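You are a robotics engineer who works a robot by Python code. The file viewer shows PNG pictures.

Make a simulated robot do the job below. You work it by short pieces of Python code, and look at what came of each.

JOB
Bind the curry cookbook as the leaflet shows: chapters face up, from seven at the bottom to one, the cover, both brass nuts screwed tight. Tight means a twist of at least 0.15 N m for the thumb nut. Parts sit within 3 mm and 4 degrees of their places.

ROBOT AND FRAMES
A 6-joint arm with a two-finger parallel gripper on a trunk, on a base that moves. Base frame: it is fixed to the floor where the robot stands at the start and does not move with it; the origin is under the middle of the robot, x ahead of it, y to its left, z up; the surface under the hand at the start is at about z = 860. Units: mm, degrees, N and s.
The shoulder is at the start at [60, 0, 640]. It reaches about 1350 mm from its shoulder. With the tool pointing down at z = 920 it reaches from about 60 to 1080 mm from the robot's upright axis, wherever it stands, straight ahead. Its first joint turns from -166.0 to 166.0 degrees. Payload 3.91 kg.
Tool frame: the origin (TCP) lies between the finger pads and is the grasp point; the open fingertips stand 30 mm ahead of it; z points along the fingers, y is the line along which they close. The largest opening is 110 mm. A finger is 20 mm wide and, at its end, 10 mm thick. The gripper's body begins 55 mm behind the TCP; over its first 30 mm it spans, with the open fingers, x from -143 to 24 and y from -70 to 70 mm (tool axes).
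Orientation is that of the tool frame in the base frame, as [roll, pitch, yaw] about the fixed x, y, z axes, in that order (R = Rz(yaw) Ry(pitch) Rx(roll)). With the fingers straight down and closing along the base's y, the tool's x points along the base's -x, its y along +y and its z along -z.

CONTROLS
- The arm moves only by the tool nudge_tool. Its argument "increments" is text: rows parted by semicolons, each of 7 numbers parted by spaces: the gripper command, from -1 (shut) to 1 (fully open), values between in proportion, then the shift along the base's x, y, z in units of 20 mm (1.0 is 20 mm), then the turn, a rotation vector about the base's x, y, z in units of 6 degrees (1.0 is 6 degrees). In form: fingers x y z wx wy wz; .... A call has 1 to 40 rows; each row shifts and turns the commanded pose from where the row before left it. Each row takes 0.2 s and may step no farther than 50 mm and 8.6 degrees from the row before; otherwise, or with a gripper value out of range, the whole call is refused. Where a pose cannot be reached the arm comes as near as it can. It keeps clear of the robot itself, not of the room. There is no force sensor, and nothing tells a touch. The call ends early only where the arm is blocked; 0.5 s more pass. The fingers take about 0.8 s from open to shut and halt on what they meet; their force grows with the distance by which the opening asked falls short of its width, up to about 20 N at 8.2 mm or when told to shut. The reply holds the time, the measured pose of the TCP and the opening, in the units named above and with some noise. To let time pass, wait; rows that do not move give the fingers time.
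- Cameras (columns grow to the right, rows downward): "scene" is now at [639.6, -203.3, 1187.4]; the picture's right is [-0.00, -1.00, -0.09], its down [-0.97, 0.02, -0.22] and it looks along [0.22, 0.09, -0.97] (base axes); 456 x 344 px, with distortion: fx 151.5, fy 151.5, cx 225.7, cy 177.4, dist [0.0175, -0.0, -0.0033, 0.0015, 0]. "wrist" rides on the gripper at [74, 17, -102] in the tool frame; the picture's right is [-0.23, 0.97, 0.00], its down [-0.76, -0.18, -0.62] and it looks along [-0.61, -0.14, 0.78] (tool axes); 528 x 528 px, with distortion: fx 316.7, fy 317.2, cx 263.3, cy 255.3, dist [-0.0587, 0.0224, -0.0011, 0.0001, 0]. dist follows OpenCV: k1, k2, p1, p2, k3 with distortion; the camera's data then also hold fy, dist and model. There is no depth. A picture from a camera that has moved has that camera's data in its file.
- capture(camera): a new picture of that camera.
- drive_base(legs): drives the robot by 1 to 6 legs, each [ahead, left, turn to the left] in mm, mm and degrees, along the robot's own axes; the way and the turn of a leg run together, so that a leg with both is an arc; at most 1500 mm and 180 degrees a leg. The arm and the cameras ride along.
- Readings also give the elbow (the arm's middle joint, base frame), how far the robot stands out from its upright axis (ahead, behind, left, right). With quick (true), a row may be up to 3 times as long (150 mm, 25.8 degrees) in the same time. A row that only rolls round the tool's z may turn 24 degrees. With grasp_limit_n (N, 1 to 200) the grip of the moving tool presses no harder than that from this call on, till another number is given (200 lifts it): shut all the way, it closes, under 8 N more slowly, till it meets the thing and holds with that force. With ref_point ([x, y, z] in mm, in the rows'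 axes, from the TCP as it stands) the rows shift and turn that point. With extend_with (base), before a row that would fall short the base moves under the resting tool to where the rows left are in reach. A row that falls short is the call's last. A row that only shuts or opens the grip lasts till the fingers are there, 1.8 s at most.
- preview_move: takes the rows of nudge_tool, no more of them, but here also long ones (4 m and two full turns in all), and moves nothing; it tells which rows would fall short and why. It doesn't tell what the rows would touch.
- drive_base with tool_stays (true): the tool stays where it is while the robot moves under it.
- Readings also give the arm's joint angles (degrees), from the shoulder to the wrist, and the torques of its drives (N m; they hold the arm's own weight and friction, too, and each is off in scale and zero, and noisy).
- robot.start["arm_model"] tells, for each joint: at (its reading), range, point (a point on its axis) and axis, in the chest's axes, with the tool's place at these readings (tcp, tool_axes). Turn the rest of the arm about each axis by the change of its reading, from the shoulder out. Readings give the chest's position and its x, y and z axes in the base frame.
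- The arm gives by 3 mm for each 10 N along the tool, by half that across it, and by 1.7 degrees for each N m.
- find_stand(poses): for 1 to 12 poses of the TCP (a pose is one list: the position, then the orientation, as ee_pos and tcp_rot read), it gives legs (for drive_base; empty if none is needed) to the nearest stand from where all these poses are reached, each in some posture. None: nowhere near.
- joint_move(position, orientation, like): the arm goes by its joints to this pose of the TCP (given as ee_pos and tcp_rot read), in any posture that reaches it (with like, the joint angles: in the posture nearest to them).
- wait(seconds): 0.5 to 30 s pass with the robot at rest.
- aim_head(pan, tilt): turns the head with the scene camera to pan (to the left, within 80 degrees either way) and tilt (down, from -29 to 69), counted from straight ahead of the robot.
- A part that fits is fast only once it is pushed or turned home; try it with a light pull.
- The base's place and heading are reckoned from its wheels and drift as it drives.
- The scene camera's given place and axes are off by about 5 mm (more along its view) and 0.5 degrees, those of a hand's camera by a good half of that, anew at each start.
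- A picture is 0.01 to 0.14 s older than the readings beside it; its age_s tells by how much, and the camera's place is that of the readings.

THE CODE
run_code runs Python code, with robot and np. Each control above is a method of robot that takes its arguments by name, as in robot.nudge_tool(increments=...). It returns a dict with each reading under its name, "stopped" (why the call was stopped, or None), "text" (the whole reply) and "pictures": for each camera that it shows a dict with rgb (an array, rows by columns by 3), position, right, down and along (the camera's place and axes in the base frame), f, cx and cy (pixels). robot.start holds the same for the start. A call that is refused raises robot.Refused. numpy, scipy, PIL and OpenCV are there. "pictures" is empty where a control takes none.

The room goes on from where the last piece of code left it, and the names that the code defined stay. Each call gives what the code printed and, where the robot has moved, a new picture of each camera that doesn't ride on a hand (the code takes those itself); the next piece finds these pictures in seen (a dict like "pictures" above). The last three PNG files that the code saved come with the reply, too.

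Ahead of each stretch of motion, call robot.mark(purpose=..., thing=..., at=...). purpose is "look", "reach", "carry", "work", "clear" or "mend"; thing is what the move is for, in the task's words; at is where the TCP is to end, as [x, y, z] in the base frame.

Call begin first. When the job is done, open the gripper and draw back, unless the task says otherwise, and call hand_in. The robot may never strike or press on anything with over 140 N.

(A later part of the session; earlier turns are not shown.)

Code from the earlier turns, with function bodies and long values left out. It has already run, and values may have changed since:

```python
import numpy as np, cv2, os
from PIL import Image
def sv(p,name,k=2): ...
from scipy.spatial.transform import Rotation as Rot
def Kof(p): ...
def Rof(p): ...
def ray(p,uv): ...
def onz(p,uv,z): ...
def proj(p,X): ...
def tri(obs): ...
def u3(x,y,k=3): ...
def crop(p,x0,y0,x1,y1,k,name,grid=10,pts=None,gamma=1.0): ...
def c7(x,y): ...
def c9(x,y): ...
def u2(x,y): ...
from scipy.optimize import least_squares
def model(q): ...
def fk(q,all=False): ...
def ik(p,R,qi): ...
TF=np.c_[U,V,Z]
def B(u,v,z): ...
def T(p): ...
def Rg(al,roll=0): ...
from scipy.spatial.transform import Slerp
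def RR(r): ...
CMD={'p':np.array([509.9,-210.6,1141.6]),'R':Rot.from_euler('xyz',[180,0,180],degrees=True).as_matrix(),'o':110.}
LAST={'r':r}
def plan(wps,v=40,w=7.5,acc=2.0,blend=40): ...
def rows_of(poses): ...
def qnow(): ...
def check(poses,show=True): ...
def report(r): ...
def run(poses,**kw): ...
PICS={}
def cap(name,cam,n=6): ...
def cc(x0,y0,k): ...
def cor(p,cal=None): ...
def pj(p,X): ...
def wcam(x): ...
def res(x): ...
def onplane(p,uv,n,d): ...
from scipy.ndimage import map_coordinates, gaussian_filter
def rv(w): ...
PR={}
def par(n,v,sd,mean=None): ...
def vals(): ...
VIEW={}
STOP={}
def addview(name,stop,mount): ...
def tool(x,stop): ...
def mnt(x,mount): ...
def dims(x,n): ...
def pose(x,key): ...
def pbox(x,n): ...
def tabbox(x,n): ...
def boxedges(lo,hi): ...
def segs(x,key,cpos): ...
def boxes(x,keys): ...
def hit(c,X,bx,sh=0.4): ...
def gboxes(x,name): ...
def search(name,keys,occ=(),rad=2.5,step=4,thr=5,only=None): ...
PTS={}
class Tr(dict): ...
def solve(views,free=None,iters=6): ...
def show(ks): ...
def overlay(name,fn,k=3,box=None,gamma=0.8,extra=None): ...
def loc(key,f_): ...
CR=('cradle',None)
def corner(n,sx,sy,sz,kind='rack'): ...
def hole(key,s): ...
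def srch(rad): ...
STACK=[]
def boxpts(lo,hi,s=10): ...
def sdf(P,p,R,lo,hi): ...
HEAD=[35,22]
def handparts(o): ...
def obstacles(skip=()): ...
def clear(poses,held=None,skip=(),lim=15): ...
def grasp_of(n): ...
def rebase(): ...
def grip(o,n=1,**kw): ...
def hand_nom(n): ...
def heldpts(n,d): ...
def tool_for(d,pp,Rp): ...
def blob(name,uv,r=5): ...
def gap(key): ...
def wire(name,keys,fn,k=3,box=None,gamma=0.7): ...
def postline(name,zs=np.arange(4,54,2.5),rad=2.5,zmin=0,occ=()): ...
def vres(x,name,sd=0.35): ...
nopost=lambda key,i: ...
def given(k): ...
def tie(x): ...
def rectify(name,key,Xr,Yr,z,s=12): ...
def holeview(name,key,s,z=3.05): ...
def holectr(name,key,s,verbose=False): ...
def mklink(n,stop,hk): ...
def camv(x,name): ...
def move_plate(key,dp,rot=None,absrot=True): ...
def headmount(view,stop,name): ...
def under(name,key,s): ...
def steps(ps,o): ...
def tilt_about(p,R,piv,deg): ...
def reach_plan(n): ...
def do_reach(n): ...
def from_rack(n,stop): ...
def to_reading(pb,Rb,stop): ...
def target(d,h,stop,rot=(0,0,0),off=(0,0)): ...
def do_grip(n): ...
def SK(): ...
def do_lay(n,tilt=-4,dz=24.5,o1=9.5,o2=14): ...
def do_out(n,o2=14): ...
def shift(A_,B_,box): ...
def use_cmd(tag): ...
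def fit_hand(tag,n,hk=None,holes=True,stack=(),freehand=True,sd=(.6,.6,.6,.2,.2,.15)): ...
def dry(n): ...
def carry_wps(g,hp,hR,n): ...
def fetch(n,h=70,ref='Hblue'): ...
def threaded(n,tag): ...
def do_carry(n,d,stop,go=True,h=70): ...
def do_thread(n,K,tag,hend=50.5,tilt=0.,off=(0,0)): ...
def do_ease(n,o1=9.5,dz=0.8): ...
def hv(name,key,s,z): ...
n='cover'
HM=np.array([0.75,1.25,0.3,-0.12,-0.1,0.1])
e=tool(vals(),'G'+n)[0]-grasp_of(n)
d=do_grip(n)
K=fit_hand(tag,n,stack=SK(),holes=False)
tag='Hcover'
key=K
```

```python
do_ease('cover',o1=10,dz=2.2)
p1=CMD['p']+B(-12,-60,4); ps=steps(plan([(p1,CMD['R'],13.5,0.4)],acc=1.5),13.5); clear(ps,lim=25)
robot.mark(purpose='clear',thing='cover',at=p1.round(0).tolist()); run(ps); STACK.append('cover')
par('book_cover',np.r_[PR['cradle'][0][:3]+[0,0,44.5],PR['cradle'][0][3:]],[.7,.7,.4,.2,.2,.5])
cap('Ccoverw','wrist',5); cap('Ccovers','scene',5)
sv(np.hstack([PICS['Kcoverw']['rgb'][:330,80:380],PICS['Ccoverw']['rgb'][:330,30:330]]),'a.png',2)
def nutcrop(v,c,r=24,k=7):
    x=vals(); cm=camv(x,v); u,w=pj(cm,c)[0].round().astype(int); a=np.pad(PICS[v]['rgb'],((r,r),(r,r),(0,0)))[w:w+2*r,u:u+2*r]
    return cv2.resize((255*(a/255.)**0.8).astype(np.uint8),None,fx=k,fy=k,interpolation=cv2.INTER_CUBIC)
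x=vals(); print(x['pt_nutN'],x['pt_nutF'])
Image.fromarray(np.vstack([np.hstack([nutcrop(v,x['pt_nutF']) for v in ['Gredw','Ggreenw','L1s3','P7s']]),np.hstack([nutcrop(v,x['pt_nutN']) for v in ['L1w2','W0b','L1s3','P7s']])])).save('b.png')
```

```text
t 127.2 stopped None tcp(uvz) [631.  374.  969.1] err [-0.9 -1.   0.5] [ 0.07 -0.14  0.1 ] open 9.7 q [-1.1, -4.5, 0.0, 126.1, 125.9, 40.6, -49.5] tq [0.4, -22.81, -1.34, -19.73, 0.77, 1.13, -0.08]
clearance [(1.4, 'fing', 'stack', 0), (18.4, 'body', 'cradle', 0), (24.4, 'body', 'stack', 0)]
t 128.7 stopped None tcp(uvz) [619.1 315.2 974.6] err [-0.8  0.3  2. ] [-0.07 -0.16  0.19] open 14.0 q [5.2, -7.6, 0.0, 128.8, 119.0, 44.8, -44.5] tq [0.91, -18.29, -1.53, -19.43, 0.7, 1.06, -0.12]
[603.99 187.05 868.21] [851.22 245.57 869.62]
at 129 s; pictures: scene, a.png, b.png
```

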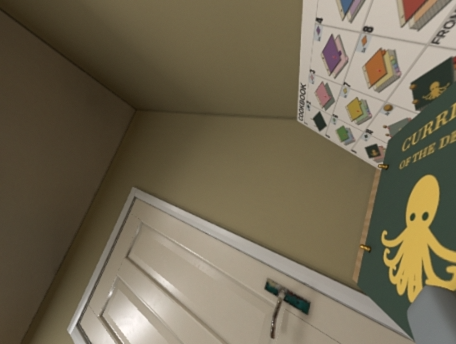

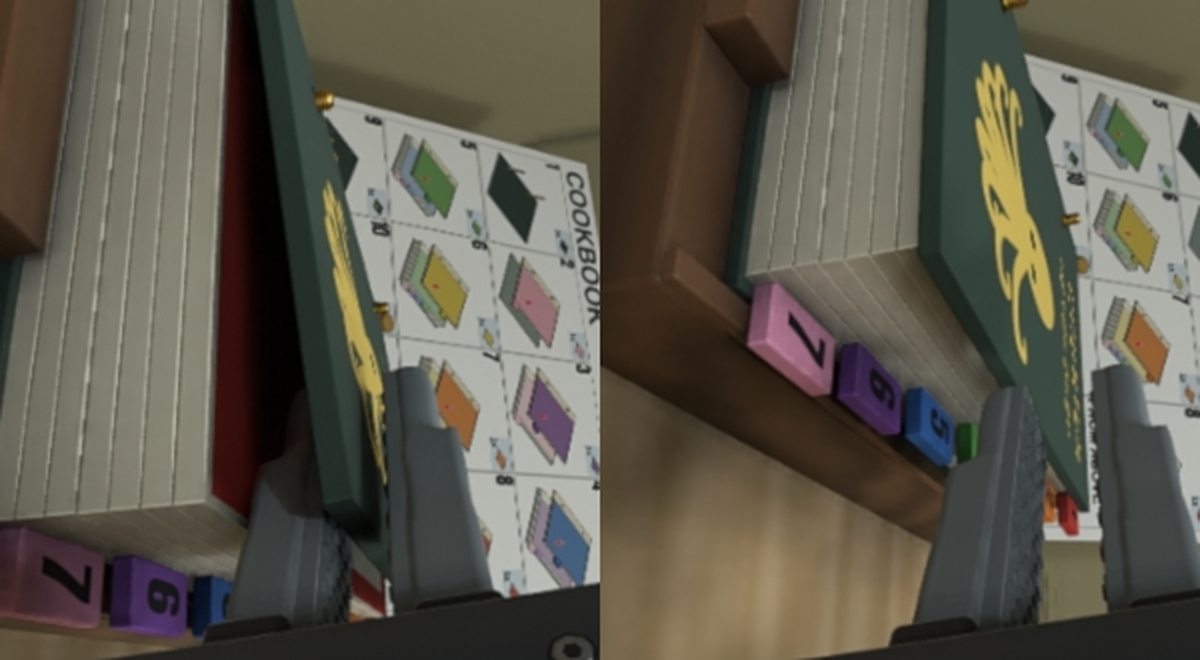

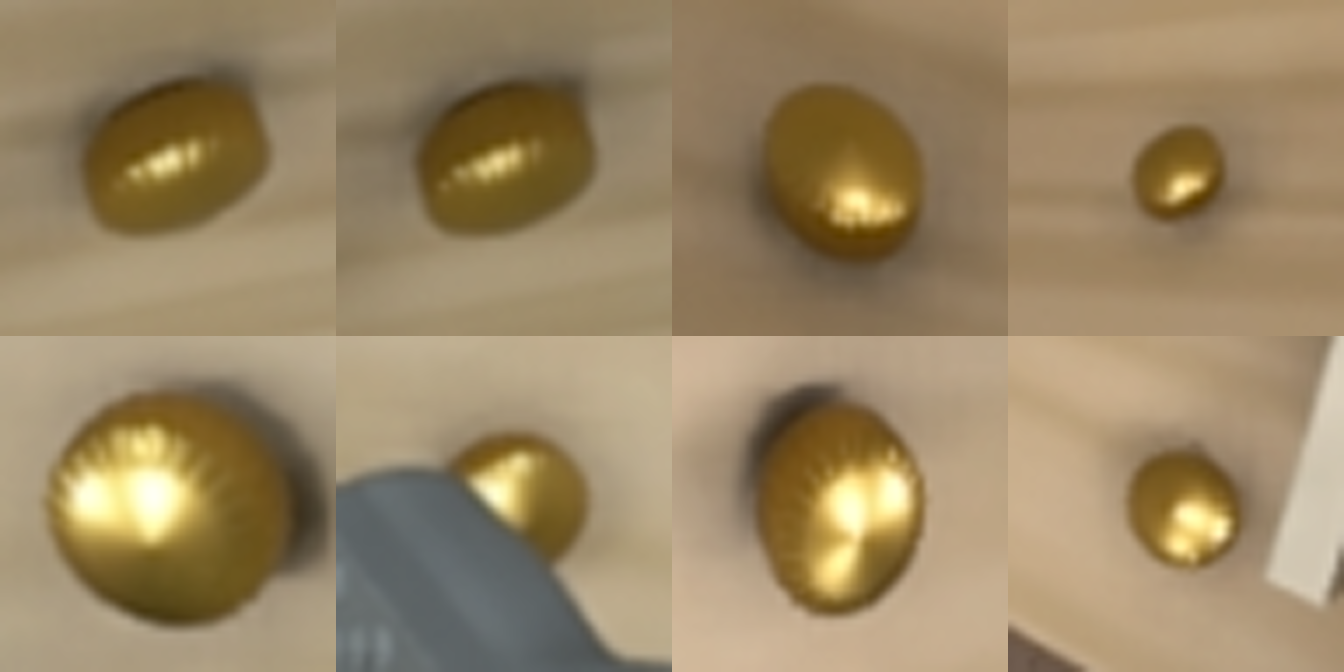

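```python
exec(r'''
ANG=np.linspace(0,2*np.pi,48,endpoint=False)
def nutpts(s):
    R,h1,h2,rb=s; prof=[(R-rb,0),(R,rb),(R,h1)]+[(R*np.cos(a),h1+h2*np.sin(a)) for a in np.radians([20,40,55,70,82,90])]
    return np.array([[r*np.cos(a),r*np.sin(a),z] for r,z in prof for a in ANG])
def nutpose(x,key):
    if key[0]=='w': return x['nut_'+key[1]],np.eye(3)
    p,R=tool(x,key[2]); d=x['nuth_'+key[1]]; return p+R@d[:3],R@np.diag([-1,1,-1.])@rv([d[3],d[4],0])
NM={}
def nutsearch(name,key,rad=2.5,occ=(),skip=None):
    x=vals(); c=camv(x,name); p,R=nutpose(x,key); X=nutpts(x['nutdim'])@R.T+p; uv=pj(c,X); img=PICS[name]['img']; H,Wd=img.shape[:2]
    f=(img[...,0]-img[...,2])/(img.sum(2)+30)*400
    bx=boxes(x,list(occ))[:-8]+gboxes(x,name); out=[]; ds=np.arange(-rad-1,rad+1.01,.25)
    for a in np.radians(np.arange(0,360,10)):
        n=np.array([np.cos(a),np.sin(a)]); tg=np.array([-n[1],n[0]]); s=uv@n; w=np.exp((s-s.max())/0.15); q=(uv*w[:,None]).sum(0)/w.sum(); Xq=(X*w[:,None]).sum(0)/w.sum()
        if not(5<q[0]<Wd-6 and 5<q[1]<H-6) or hit(c['position'],Xq[None],bx,sh=(0.4 if key[0]=='w' else 1.6))[0] or (skip and skip(n,q)): continue
        P=q+ds[:,None,None]*n+np.array([-1,0,1.])[None,:,None]*tg; pr=map_coordinates(f,[P[...,1],P[...,0]],order=1).mean(1)
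        g=np.convolve(pr[:-4]-pr[4:],[1/9,2/9,3/9,2/9,1/9],'valid'); dd=ds[4:-4]; j=int(np.argmax(g))
        if 0<j<len(g)-1 and g[j]>5: out.append((n,q@n+dd[j]+.125*(g[j-1]-g[j+1])/(g[j-1]-2*g[j]+g[j+1])))
    NM.setdefault(name,{})[key]=(np.array([o[0] for o in out]).reshape(-1,2),np.array([o[1] for o in out])); return len(out)
_vres2=vres
def vres(x,name,sd=0.35):
    r=_vres2(x,name,sd)
    for key,(N,S) in NM.get(name,{}).items():
        if len(S)==0: continue
        p,R=nutpose(x,key); uv=pj(camv(x,name),nutpts(x['nutdim'])@R.T+p); e=((uv@N.T).max(0)-S)/0.35
        r=np.r_[r,np.sign(e)*np.sqrt(np.log1p(e*e))*0.7]
    return r
def nutview(v,key,r=24,k=7):
    x=vals(); cm=camv(x,v); p,R=nutpose(x,key); uv=pj(cm,nutpts(x['nutdim'])@R.T+p); u,w=uv.mean(0).round().astype(int); a=np.pad(PICS[v]['rgb'],((r,r),(r,r),(0,0)))[w:w+2*r,u:u+2*r]
    im=np.ascontiguousarray(cv2.resize((255*(a/255.)**0.8).astype(np.uint8),None,fx=k,fy=k,interpolation=cv2.INTER_CUBIC))
    hull=cv2.convexHull((((uv-[u-r,w-r])+.5)*k-.5).round().astype(np.int32)); cv2.polylines(im,[hull],True,(255,0,255),1); return im
''')
x=vals(); par('nutdim',[13,9,5,1],[2,3,3,1]); par('nut_N',np.r_[x['pt_nutN'][:2],861.2],[4,4,.5]); par('nut_F',np.r_[x['pt_nutF'][:2],861.2],[4,4,.5])
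NV=[('Gredw','F'),('Ggreenw','F'),('L1s3','F'),('P7s','F'),('L1w2','N'),('W0b','N'),('L1s3','N'),('P7s','N'),('S0','F'),('S1b','F'),('S1b','N'),('G7s0','F')]
for rad in (4,2.5,1.5,1.5):
    print([nutsearch(v,('w',n),rad,occ=[('rack','green')] if v in('S0','S1b','P7s','G7s0') else []) for v,n in NV],solve(list({v for v,n in NV}),free=lambda k:k.startswith('nut'),iters=4))
show(['nutdim','nut_N','nut_F']); print(PR['cradle'][0],PR['crd'][0])
Image.fromarray(np.vstack([np.hstack([nutview(v,('w',n)) for v,n in NV[i:i+4]]) for i in (0,4)])).save('b.png')
```

```text
[36, 36, 36, 36, 36, 15, 36, 36, 31, 36, 28, 36] 730.2035514819034
[36, 36, 36, 36, 35, 14, 36, 36, 36, 36, 28, 36] 724.6209450165763
[36, 36, 36, 36, 36, 14, 32, 36, 36, 36, 28, 36] 718.1919338222793
[36, 36, 36, 36, 36, 14, 32, 36, 36, 36, 28, 36] 718.029432650572
nutdim [12.37 10.87  2.77  2.46] +- [0.08 0.41 0.87 0.42]
nut_N [604.52 186.57 861.61] +- [0.09 0.09 0.36]
nut_F [851.93 245.86 860.8 ] +- [0.22 0.11 0.34]
[706.19 502.37 904.81   0.05  -0.01  -0.05] [ 205.46 -139.16   16.43  119.78   33.77    6.63 -147.11  119.33  -43.54]
at 129 s; pictures: b.png
```

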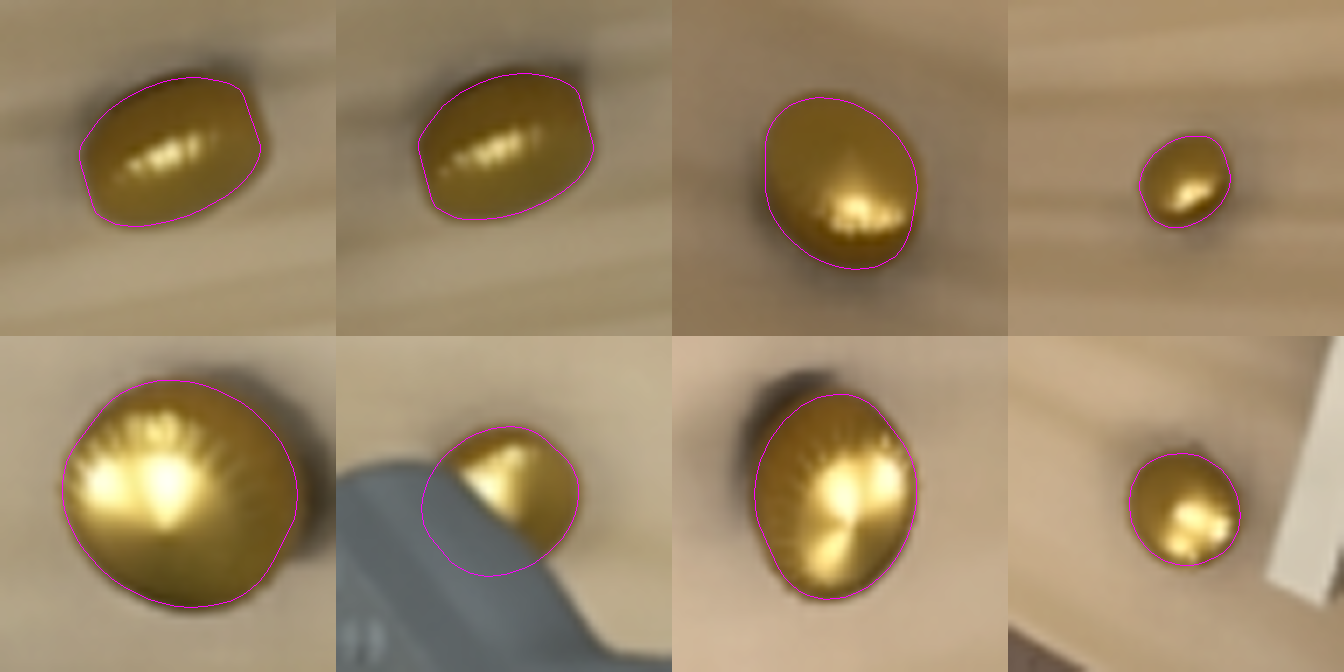

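```python
def Rd(yaw): return Rot.from_euler('z',yaw,degrees=True).as_matrix()@Rg(90)
robot.mark(purpose='look',thing='brass nut',at=CMD['p'].round(0).tolist())
r=robot.aim_head(pan=-6,tilt=22); report(r); HEAD[:]=[-6,22]
PR['pt_nutN'][0]=PR['nut_N'][0]+[0,0,5]; PR['pt_nutF'][0]=PR['nut_F'][0]+[0,0,5]
TOFF=np.array([0.5,0.7,0.3]); ZG=861.2+32
nN=PR['nut_N'][0]; pre=np.r_[nN[:2],ZG+32]-TOFF
Rmid=Slerp([0,1],Rot.from_matrix([CMD['R'],Rd(75)]))([0.55,0.92]).as_matrix()
ps=steps(plan([(B(608,235,985),Rmid[0],40),(B(pre[0],pre[1]+2,950),Rmid[1],40),(B(*pre),Rd(75),40)],acc=1.6,w=8),40); Qs=check(ps); clear(ps,lim=30)
print(np.c_[np.array([T(x[0]) for x in ps]),Qs[1:]].round(0))
q=Qs[-1]
for yaw in (75,140,200,140,60,0,-60,-125): q,e=ik(B(651,502.4,990),Rd(yaw),q); print(yaw,q.round(0))
```

```text
t 130.1 stopped None tcp(uvz) [618.9 314.7 974.6] err [-1.  -0.2  2. ] [-0.07 -0.16  0.19] open 14.0 q [5.2, -7.7, 0.0, 128.8, 119.0, 44.8, -44.5] tq [0.56, -17.69, -0.92, -19.31, 0.69, 0.98, -0.12]
rows 18 qmin [  4.  -8. 105.  -0.  45. -58.] qmax [ 14.  -1. 129. 119.  77. -36.] max step [ 2.  1.  2. 10.  3.  3.]
clearance [(8.8, 'fing', 'stack', 0), (14.9, 'fing', 'nutN', 17), (28.2, 'fing', 'rack', 17)]
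[[619. 312. 973.   6.  -7. 128. 115.  45. -43.]
 [618. 304. 974.   8.  -7. 126. 106.  48. -40.]
 [617. 295. 976.  10.  -7. 124.  95.  51. -38.]
 [616. 287. 977.  11.  -6. 122.  86.  55. -37.]
 [614. 278. 978.  13.  -6. 120.  78.  58. -36.]
 [613. 269. 980.  13.  -5. 117.  70.  61. -36.]
 [612. 260. 981.  14.  -5. 115.  63.  64. -37.]
 [610. 251. 982.  14.  -4. 112.  56.  67. -38.]
 [609. 242. 984.  14.  -4. 110.  50.  70. -39.]
 [608. 234. 983.  13.  -3. 108.  43.  73. -41.]
 [607. 226. 978.  13.  -3. 107.  37.  74. -43.]
 [607. 218. 972.  12.  -2. 106.  31.  76. -46.]
 [606. 210. 967.  11.  -2. 105.  25.  77. -48.]
 [605. 203. 961.   9.  -2. 105.  19.  77. -51.]
 [605. 195. 955.   8.  -2. 105.  13.  77. -54.]
 [604. 189. 946.   7.  -2. 105.   7.  77. -56.]
 [604. 186. 931.   5.  -1. 106.   2.  75. -58.]
 [604. 186. 925.   4.  -1. 107.  -0.  74. -58.]]
75 [-18.  17.  78.  -0.  85. -36.]
140 [ -18.   17.   78.   -0.   85. -101.]
200 [ -18.   17.   78.   -0.   85. -161.]
140 [ -18.   17.   78.   -0.   85. -101.]
60 [-18.  17.  78.  -0.  85. -21.]
0 [-18.  17.  78.  -0.  85.  39.]
-60 [-18.  17.  78.  -0.  85.  99.]
-125 [-18.  17.  78.  -0.  85. 164.]
at 130 s; pictures: scene
```

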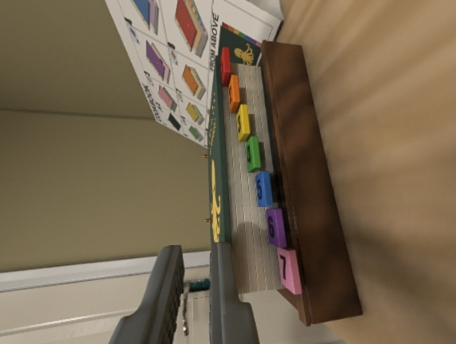

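```python
for i in range(3): ps[i]=(ps[i][0],ps[i][1],13.5)
robot.mark(purpose='reach',thing='brass nut (near)',at=B(*nN[:2],ZG).round(0).tolist())
run(ps)
def snap(tag,n=6):
    cap(tag+'s','scene',n); cap(tag+'w','wrist',n); addview(tag+'s',tag,'h2'); addview(tag+'w',tag,'w'); use_cmd(tag)
    m=np.r_[TOFF,0,0,0]; PR['stop_'+tag]=[m.copy(),m.copy(),np.array([1,1,.7,.2,.2,.2])]
snap('NA')
for rad in (5,2.5,1.5):
    print([nutsearch('NA'+c,('w','N'),rad) for c in 'sw'],solve(['NAs','NAw'],free=lambda k:k in('stop_NA',),iters=4))
show(['stop_NA']); x=vals(); p,R=tool(x,'NA'); print('nut in tool',R.T@(x['nut_N']-p))
Image.fromarray(np.hstack([nutview('NA'+c,('w','N'),r=40,k=6) for c in 'sw'])).save('b.png'); sv(PICS['NAw'],'a.png',2)
```

```text
t 134.2 stopped None tcp(uvz) [603.6 186.9 925.8] err [-0.4  1.1  0.9] [0.37 0.21 0.1 ] open 39.7 q [4.7, -1.7, 0.0, 107.1, 0.5, 74.5, -58.7] tq [0.47, -25.77, -1.56, -19.88, 0.17, -0.01, -0.02]
[0, 0] 24.188742028571834
[0, 0] 24.188742028571834
[0, 0] 24.188742028571834
stop_NA [0.5 0.7 0.3 0.  0.  0. ] +- [1.  1.  0.7 0.2 0.2 0.2]
nut in tool [ 0.    0.   63.59]
at 134 s; pictures: scene, b.png, a.png
```

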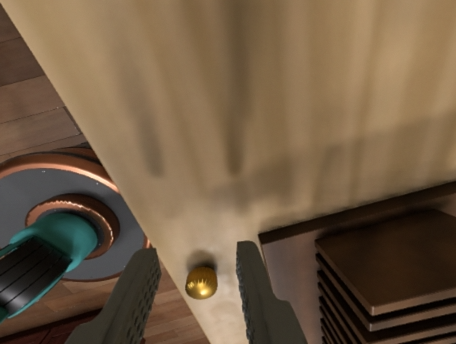

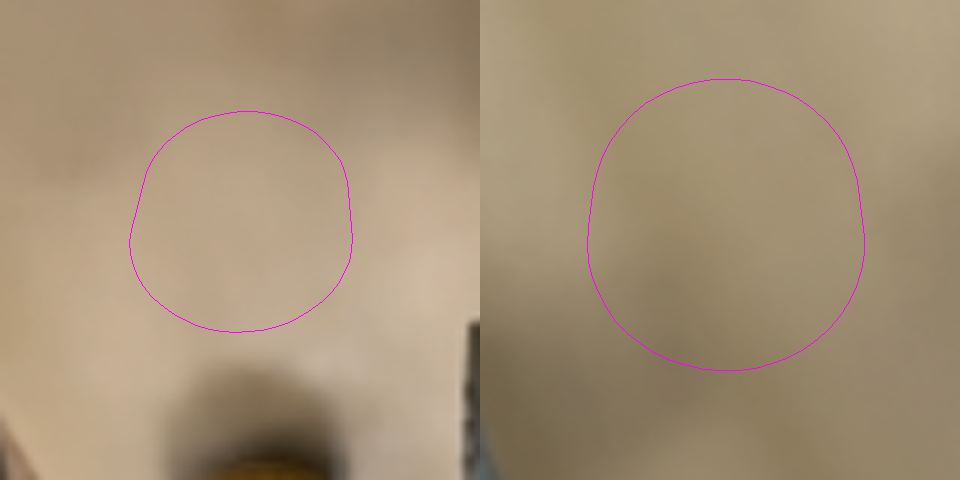

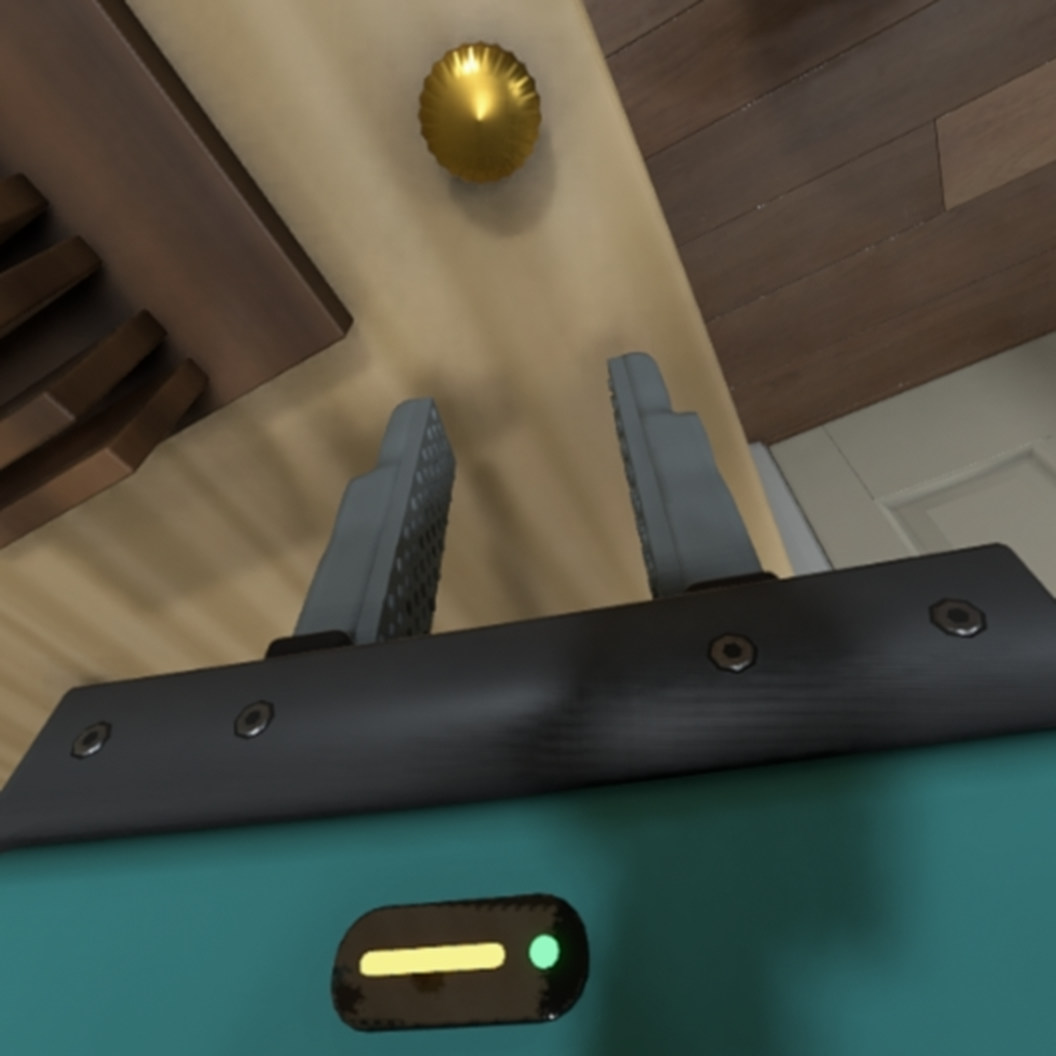

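```python
x=vals(); old=x['nut_N'].copy()
X,e=tri([(camv(x,'NAw'),u2(480,112)),(camv(x,'NAs'),[201.5,283])]); print(X,e,'moved',X[:2]-old[:2])
for v in list(NM): NM[v].pop(('w','N'),None)
par('nut_N',np.r_[X[:2],861.2],[4,4,.5])
for rad in (5,2.5,1.5,1.5):
    print([nutsearch('NA'+c,('w','N'),rad) for c in 'sw'],solve(['NAs','NAw'],free=lambda k:k in('nut_N','nutdim'),iters=4))
show(['nut_N','nutdim']); x=vals(); p,R=tool(x,'NA'); print('nut in tool',R.T@(x['nut_N']-p))
Image.fromarray(np.hstack([nutview('NA'+c,('w','N'),r=42,k=6) for c in 'sw'])).save('b.png')
print('rack corner',onz(camv(x,'NAw'),[u2(352,322),u2(340,335)],861.2),onz(camv(x,'NAw'),[u2(340,335)],871.5),'table edge',onz(camv(x,'NAw'),[u2(582,5),u2(700,320)],861))
for v in ['Ggreenw','Gredw','Gbluew','Gcoverw','C7w']:
    if v in VIEW: print(v,pj(camv(x,v),[old,x['nut_N']]).round(0).tolist())
```

```text
[586.3  129.4  868.56] [array([-1.8,  0.2]), array([-0.9, -0.1])] moved [-18.22 -57.17]
[36, 36] 80.48779119910442
[34, 36] 59.62104434329707
[24, 36] 42.94380286864329
[24, 36] 43.25170835826702
nut_N [586.17 130.35 861.51] +- [0.09 0.08 0.43]
nutdim [13.16  6.54  9.    2.13] +- [0.09 0.95 1.21 0.59]
nut in tool [59.05  3.17 63.69]
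rack corner [[642.64 156.66 861.2 ]
 [647.92 158.09 861.2 ]] [[643.03 155.71 871.5 ]] table edge [[557.51 123.27 861.  ]
 [557.89 200.98 861.  ]]
Ggreenw [[318.0, -192.0], [151.0, -228.0]]
Gredw [[425.0, -240.0], [259.0, -278.0]]
Gbluew [[1152.0, -805.0], [835.0, -784.0]]
Gcoverw [[720.0, -441.0], [522.0, -457.0]]
at 134 s; pictures: b.png
```

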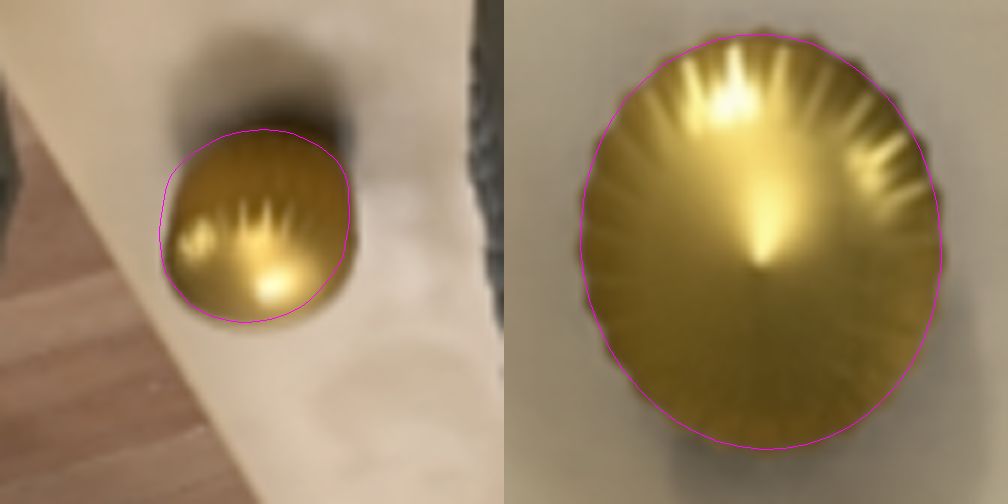

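```python
headmount('NAs','NA','h4'); PR['m_h4'][0]=PR['m_h2'][0].copy()
par('nut_N0',old,[1,1,.5]); PR['nutdim'][0]=np.array([12.5,10,4,2.])
NV=[(v,'N0' if n=='N' else n) for v,n in NV]+[('NAs','N'),('NAw','N')]
for rad in (2.5,1.5,1.5):
    print([nutsearch(v,('w',n),rad,occ=[('rack','green')] if v in('S0','S1b','P7s','G7s0') else []) for v,n in NV],solve(list({v for v,n in NV}),free=lambda k:k.startswith('nut') or k=='m_h4',iters=4))
show(['nutdim','nut_N','nut_F','m_h4','m_h2']); x=vals(); p,R=tool(x,'NA'); print('nut in tool',R.T@(x['nut_N']-p))
print('apex',onz(camv(x,'NAw'),[[pj(camv(x,'NAw'),x['nut_N']+[0,0,14.5])[0][0],0]],875.7)[0]*0, pj(camv(x,'NAw'),x['nut_N']+[0,0,x['nutdim'][1]+x['nutdim'][2]]))
Image.fromarray(np.hstack([nutview('NA'+c,('w','N'),r=42,k=6) for c in 'sw'])).save('b.png'); crop(PICS['NAw'],200,15,285,100,10,'a.png')
```

```text
[36, 36, 36, 36, 36, 14, 36, 36, 34, 36, 28, 36, 34, 36] 776.6572980588663
[36, 36, 36, 36, 36, 14, 32, 36, 36, 36, 28, 36, 34, 35] 765.7877064207095
[36, 36, 36, 36, 36, 14, 32, 36, 36, 36, 28, 36, 34, 36] 766.4814206026708
nutdim [12.73  9.86  4.61  2.9 ] +- [0.06 0.41 0.6  0.35]
nut_N [585.88 130.19 861.45] +- [0.08 0.07 0.35]
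nut_F [852.03 245.9  860.8 ] +- [0.22 0.11 0.31]
m_h4 [-0.29 -0.46  0.41 -0.04 -0.09  0.06] +- [0.18 0.25 0.26 0.07 0.06 0.07]
m_h2 [ 0.06 -0.59  0.93 -0.01  0.01 -0.  ] +- [0.26 0.31 0.26 0.07 0.08 0.07]
nut in tool [59.29  3.41 63.75]
apex [0. 0. 0.] [[238.67  59.44]]
at 134 s; pictures: b.png, a.png
```

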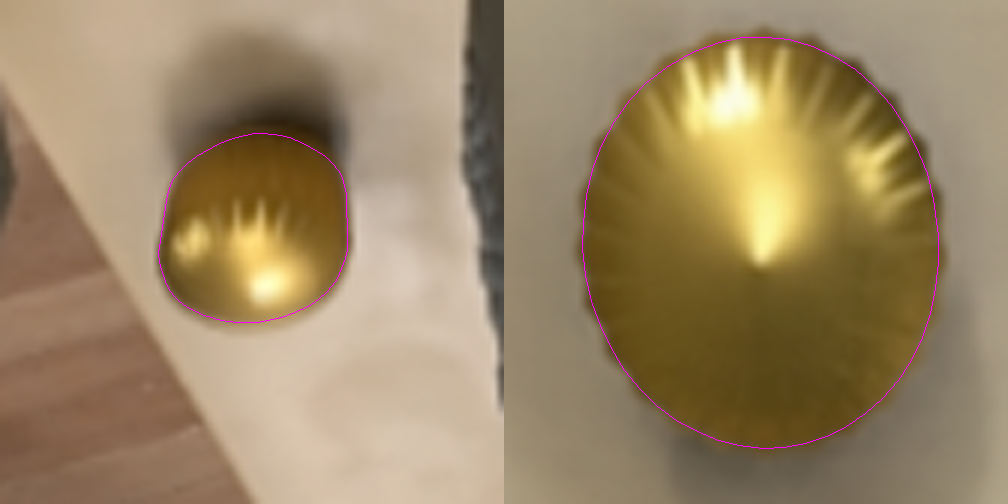

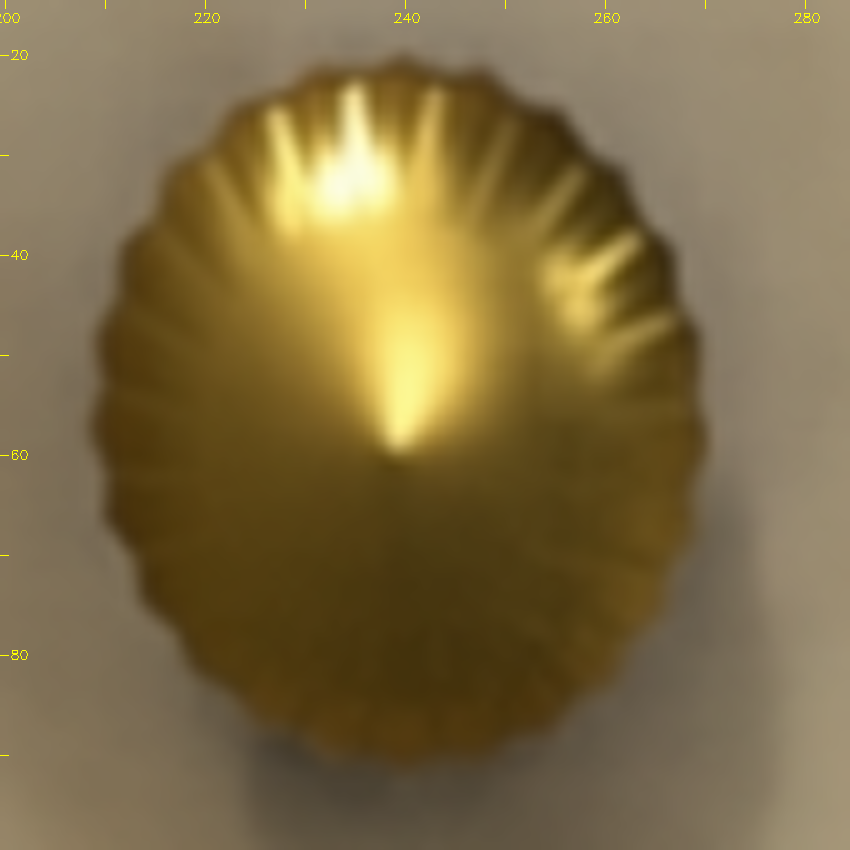

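```python
PR['pt_nutN'][0]=PR['nut_N'][0]+[0,0,5]
def snap(tag,n=6):
    cap(tag+'s','scene',n); cap(tag+'w','wrist',n); addview(tag+'s',tag,'h4'); addview(tag+'w',tag,'w'); use_cmd(tag)
    m=np.r_[TOFF,0,0,0]; PR['stop_'+tag]=[m.copy(),m.copy(),np.array([1,1,.7,.2,.2,.2])]
nN=PR['nut_N'][0]; gp=np.r_[nN[:2],ZG]-TOFF
ps=steps(plan([(B(gp[0],gp[1],922),Rd(105),40),(B(*gp),Rd(105),40,0.4)],acc=1.3,w=8),40); check(ps); clear(ps,lim=25); print(np.array([T(x[0]) for x in ps]))
robot.mark(purpose='reach',thing='brass nut (near)',at=B(*gp).round(0).tolist())
run(ps); snap('NB')
def nut_in_tool(tag,nm,init=(0,0,31.7,0,0)):
    par('nuth_'+nm,init,[1.5,1.5,1,.3,.3]); key=('h',nm,tag)
    for rad in (5,2.5,1.5):
        k=[nutsearch(tag+c,key,rad) for c in 'sw']; c=solve([tag+'s',tag+'w'],free=lambda k:k=='nuth_'+nm,iters=4)
    print(k); show(['nuth_'+nm]); Image.fromarray(np.hstack([nutview(tag+c,key,r=50,k=5) for c in 'sw'])).save('b.png'); return key
nut_in_tool('NB','NB')
```

```text
rows 7 qmin [  5.  -4. 107.  -0.  71. -93.] qmax [ 10.  -2. 113.   0.  74. -59.] max step [1. 1. 1. 1. 2. 9.]
clearance [(3.4, 'fing', 'nutN', 5), (3.4, 'fing', 'table', 6), (23.8, 'fing', 'rack', 6)]
[[602.18 180.3  924.61]
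 [597.52 166.21 923.89]
 [592.66 151.51 923.13]
 [587.77 136.71 922.15]
 [585.42 129.61 913.69]
 [585.38 129.49 898.83]
 [585.38 129.49 892.9 ]]
t 136.0 stopped None tcp(uvz) [584.3 128.9 894.9] err [-1.1 -0.6  2. ] [ 0.29  0.08 -0.  ] open 39.7 q [9.8, -4.1, 0.0, 113.0, 0.2, 70.9, -93.9] tq [-0.45, -22.92, -1.39, -19.3, -0.01, 0.03, 0.01]
[23, 20]
nuth_NB [ 2.32  1.89 31.72  0.05 -0.01] +- [0.11 0.1  0.14 0.3  0.3 ]
at 136 s; pictures: scene, b.png
```

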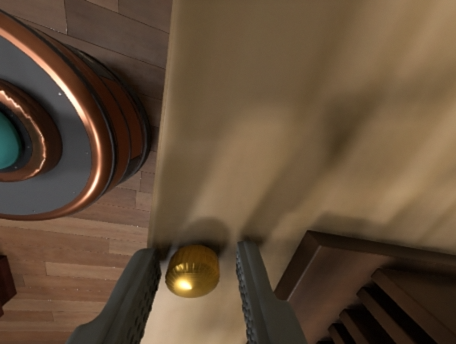

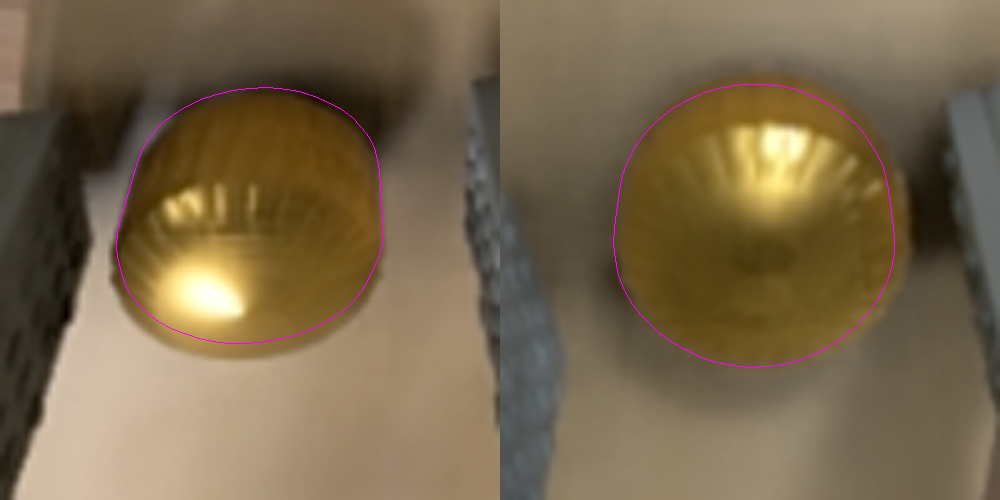

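```python
crop(PICS['NBs'],155,232,235,305,11,'a.png',gamma=0.75); crop(PICS['NBw'],220,150,310,235,10,'b.png',gamma=0.75); crop(PICS['NAs'],175,255,230,310,12,'c.png',gamma=0.75)
```

```text
at 136 s; pictures: a.png, b.png, c.png
```

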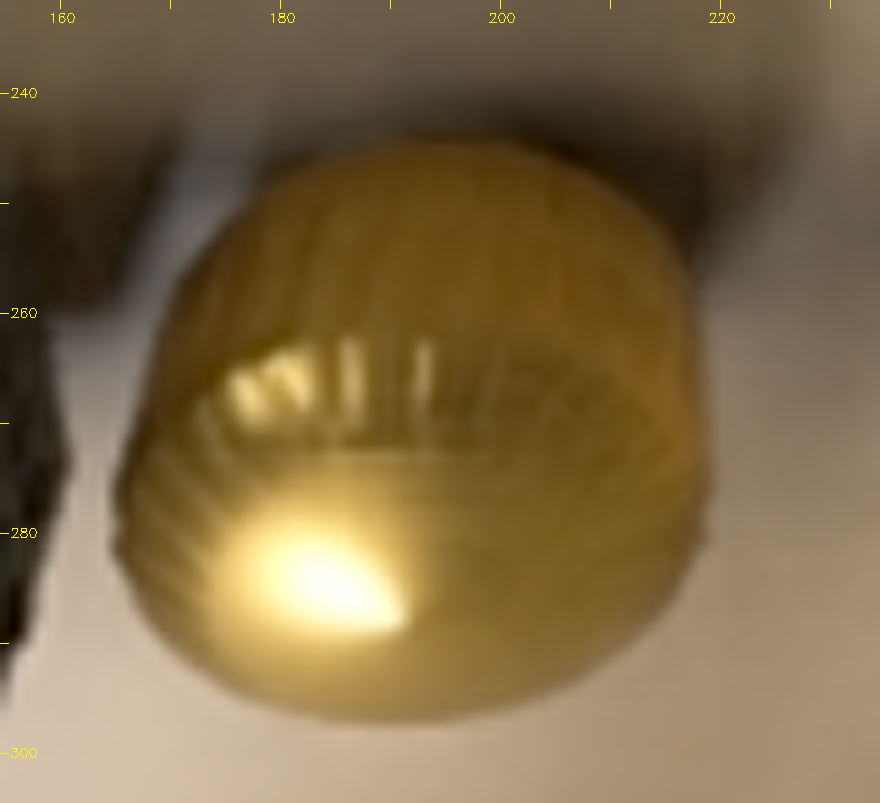

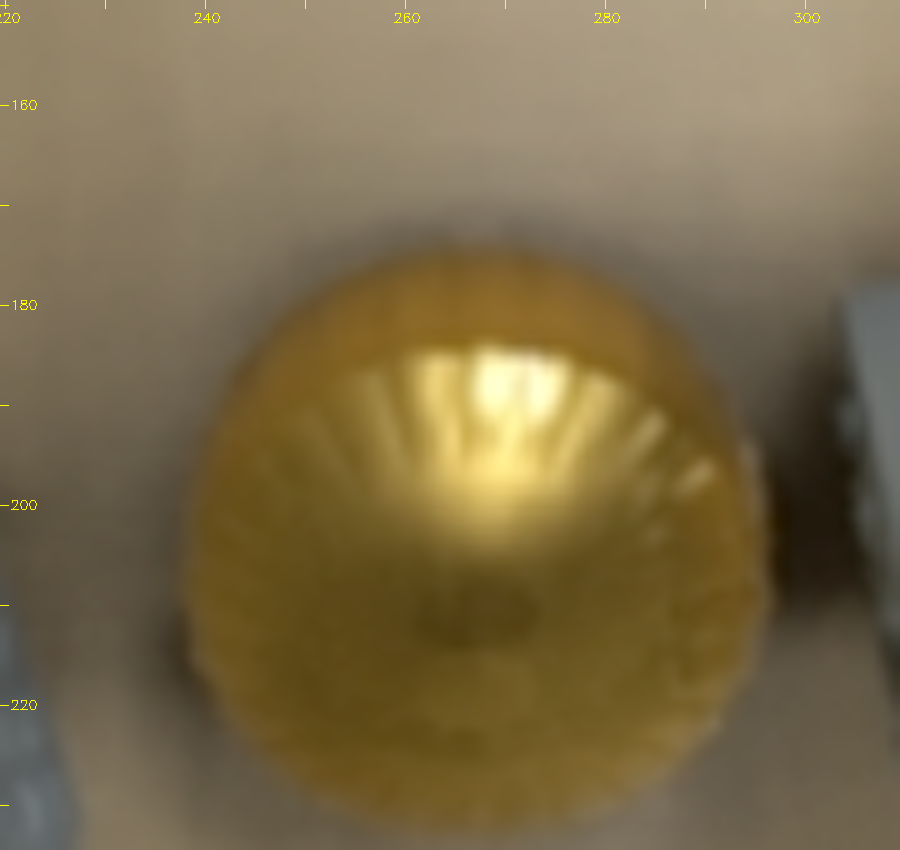

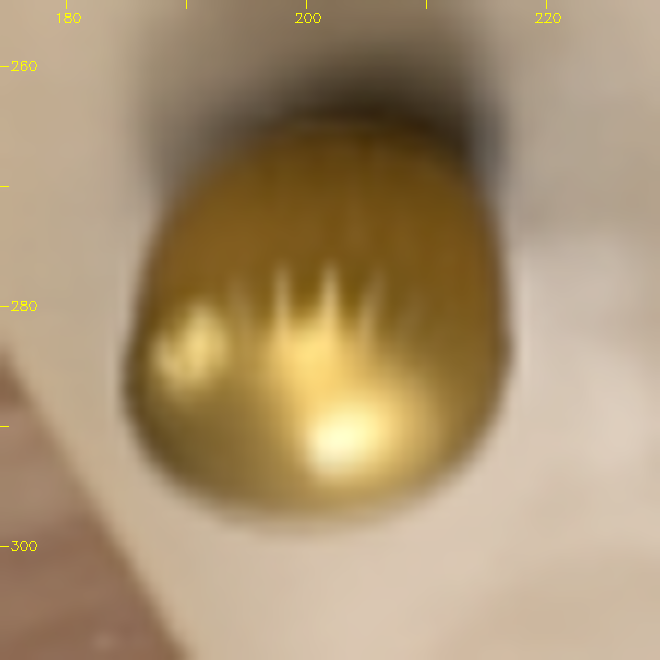

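```python
ANG=np.linspace(0,2*np.pi,72,endpoint=False)
def nutpts(s):
    R,h1,r1,h2,h3,rb=s; prof=[(R-rb,0),(R,rb),(R,h1),(r1,h2),(r1/2,h2+(h3-h2)*0.7),(0.01,h3)]
    return np.array([[r*np.cos(a),r*np.sin(a),z] for r,z in prof for a in ANG])
A5=np.radians(np.arange(0,360,3)); N5=np.c_[np.cos(A5),np.sin(A5)]
def hulld(uv,P): return (P@N5.T-(uv@N5.T).max(0)).max(1)
ca,cb,cd=cc(155,232,11),cc(220,150,10),cc(175,255,12); ce=cc(200,15,10)
SIL={'NBs':[ca(*q) for q in [(450,138),(520,145),(600,180),(670,235),(698,310),(708,420),(712,490),(700,555),(650,628),(560,692),(470,718),(380,724),(280,712),(200,678),(140,615),(113,545),(117,480),(145,380),(178,280),(230,215),(300,168),(380,143)]],
'NBw':[cb(*q) for q in [(480,243),(400,252),(310,295),(235,380),(197,480),(185,570),(193,660),(240,745),(330,808),(450,832),(560,815),(660,775),(730,705),(772,610),(768,520),(735,400),(660,310),(570,257)]],
'NAs':[cd(*q) for q in [(350,120),(430,140),(490,210),(508,290),(512,350),(490,430),(410,505),(310,530),(210,505),(140,445),(123,380),(135,300),(165,210),(240,148)]],
'NAw':[ce(*q) for q in [(405,55),(488,70),(555,112),(622,175),(670,250),(700,335),(706,440),(690,540),(655,615),(560,725),(410,770),(250,725),(140,600),(103,510),(92,425),(97,335),(122,245),(168,168),(235,105),(318,68)]]}
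RING={'NBs':[ca(*q) for q in [(430,340),(345,338),(280,352),(225,380)]],'NBw':[cb(*q) for q in [(480,347),(420,352),(560,355),(610,378),(665,415),(710,462)]]}
APEX={'NBs':ca(408,620),'NAw':ce(398,450)}
def camt(v):
    x=vals(); c=camv(x,v); mp,mR=mnt(x,VIEW[v][1]); c['position']=mp; c['right'],c['down'],c['along']=mR.T; return c
FL_=np.diag([-1,1,-1.])
def res(q):
    r=[]; s=q[:6]; P=nutpts(s)@FL_
    for v in SIL:
        c=camt(v); o=q[6:9] if v[1]=='B' else q[9:12]
        r+=list(hulld(pj(c,P+o),np.array(SIL[v]))/0.4)
        if v in RING: r+=list(hulld(pj(c,P[144:216]+o),np.array(RING[v]))/0.4)
        if v in APEX: r+=list((pj(c,P[-1]+o)[0]-APEX[v])/0.4)
    return np.r_[r,(s[5]-1)/0.7]
f=least_squares(res,[13,11,9,14,15,1,2,2,31.7,59,3,63.7],loss='soft_l1'); print(f.x,np.std(f.fun))
par('nutdim',f.x[:6],0.1)
for t,o in (('NA',f.x[9:12]),('NB',f.x[6:9])):
    p,R=STOP[t]; print(t,'nut by cmd pose',p+R@o); rd=PICS[t+'w']['read']; print('  by reading',T(rd['ee_pos'])+TF.T@RR(rd)@o)
```

```text
[12.88 10.56  9.15 10.89 14.1   1.3   3.16  2.25 30.23 59.51  3.51 62.77] 2.0119342645978016
NA nut by cmd pose [585.23 129.3  862.13]
  by reading [584.72 130.74 862.74]
NB nut by cmd pose [584.02 125.85 862.67]
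  by reading [582.93 125.45 864.66]
at 136 s; pictures: none, as the robot has not moved
```

```python
x=vals()
crop(PICS['NBs'],110,215,330,344,5,'a.png',gamma=0.6); crop(PICS['NAs'],110,215,330,344,5,'b.png',gamma=0.6); sv(PICS['NBw'],'c.png',2)
c=camt('NBs'); o=39.7/2+0.67
print(pj(c,[[-9.56,o,30],[9.56,o,30],[-9.56,-o,30],[9.56,-o,30]]))
```

```text
[[154.78 245.59]
 [160.84 272.57]
 [236.25 239.4 ]
 [235.58 265.7 ]]
at 136 s; pictures: a.png, b.png, c.png
```

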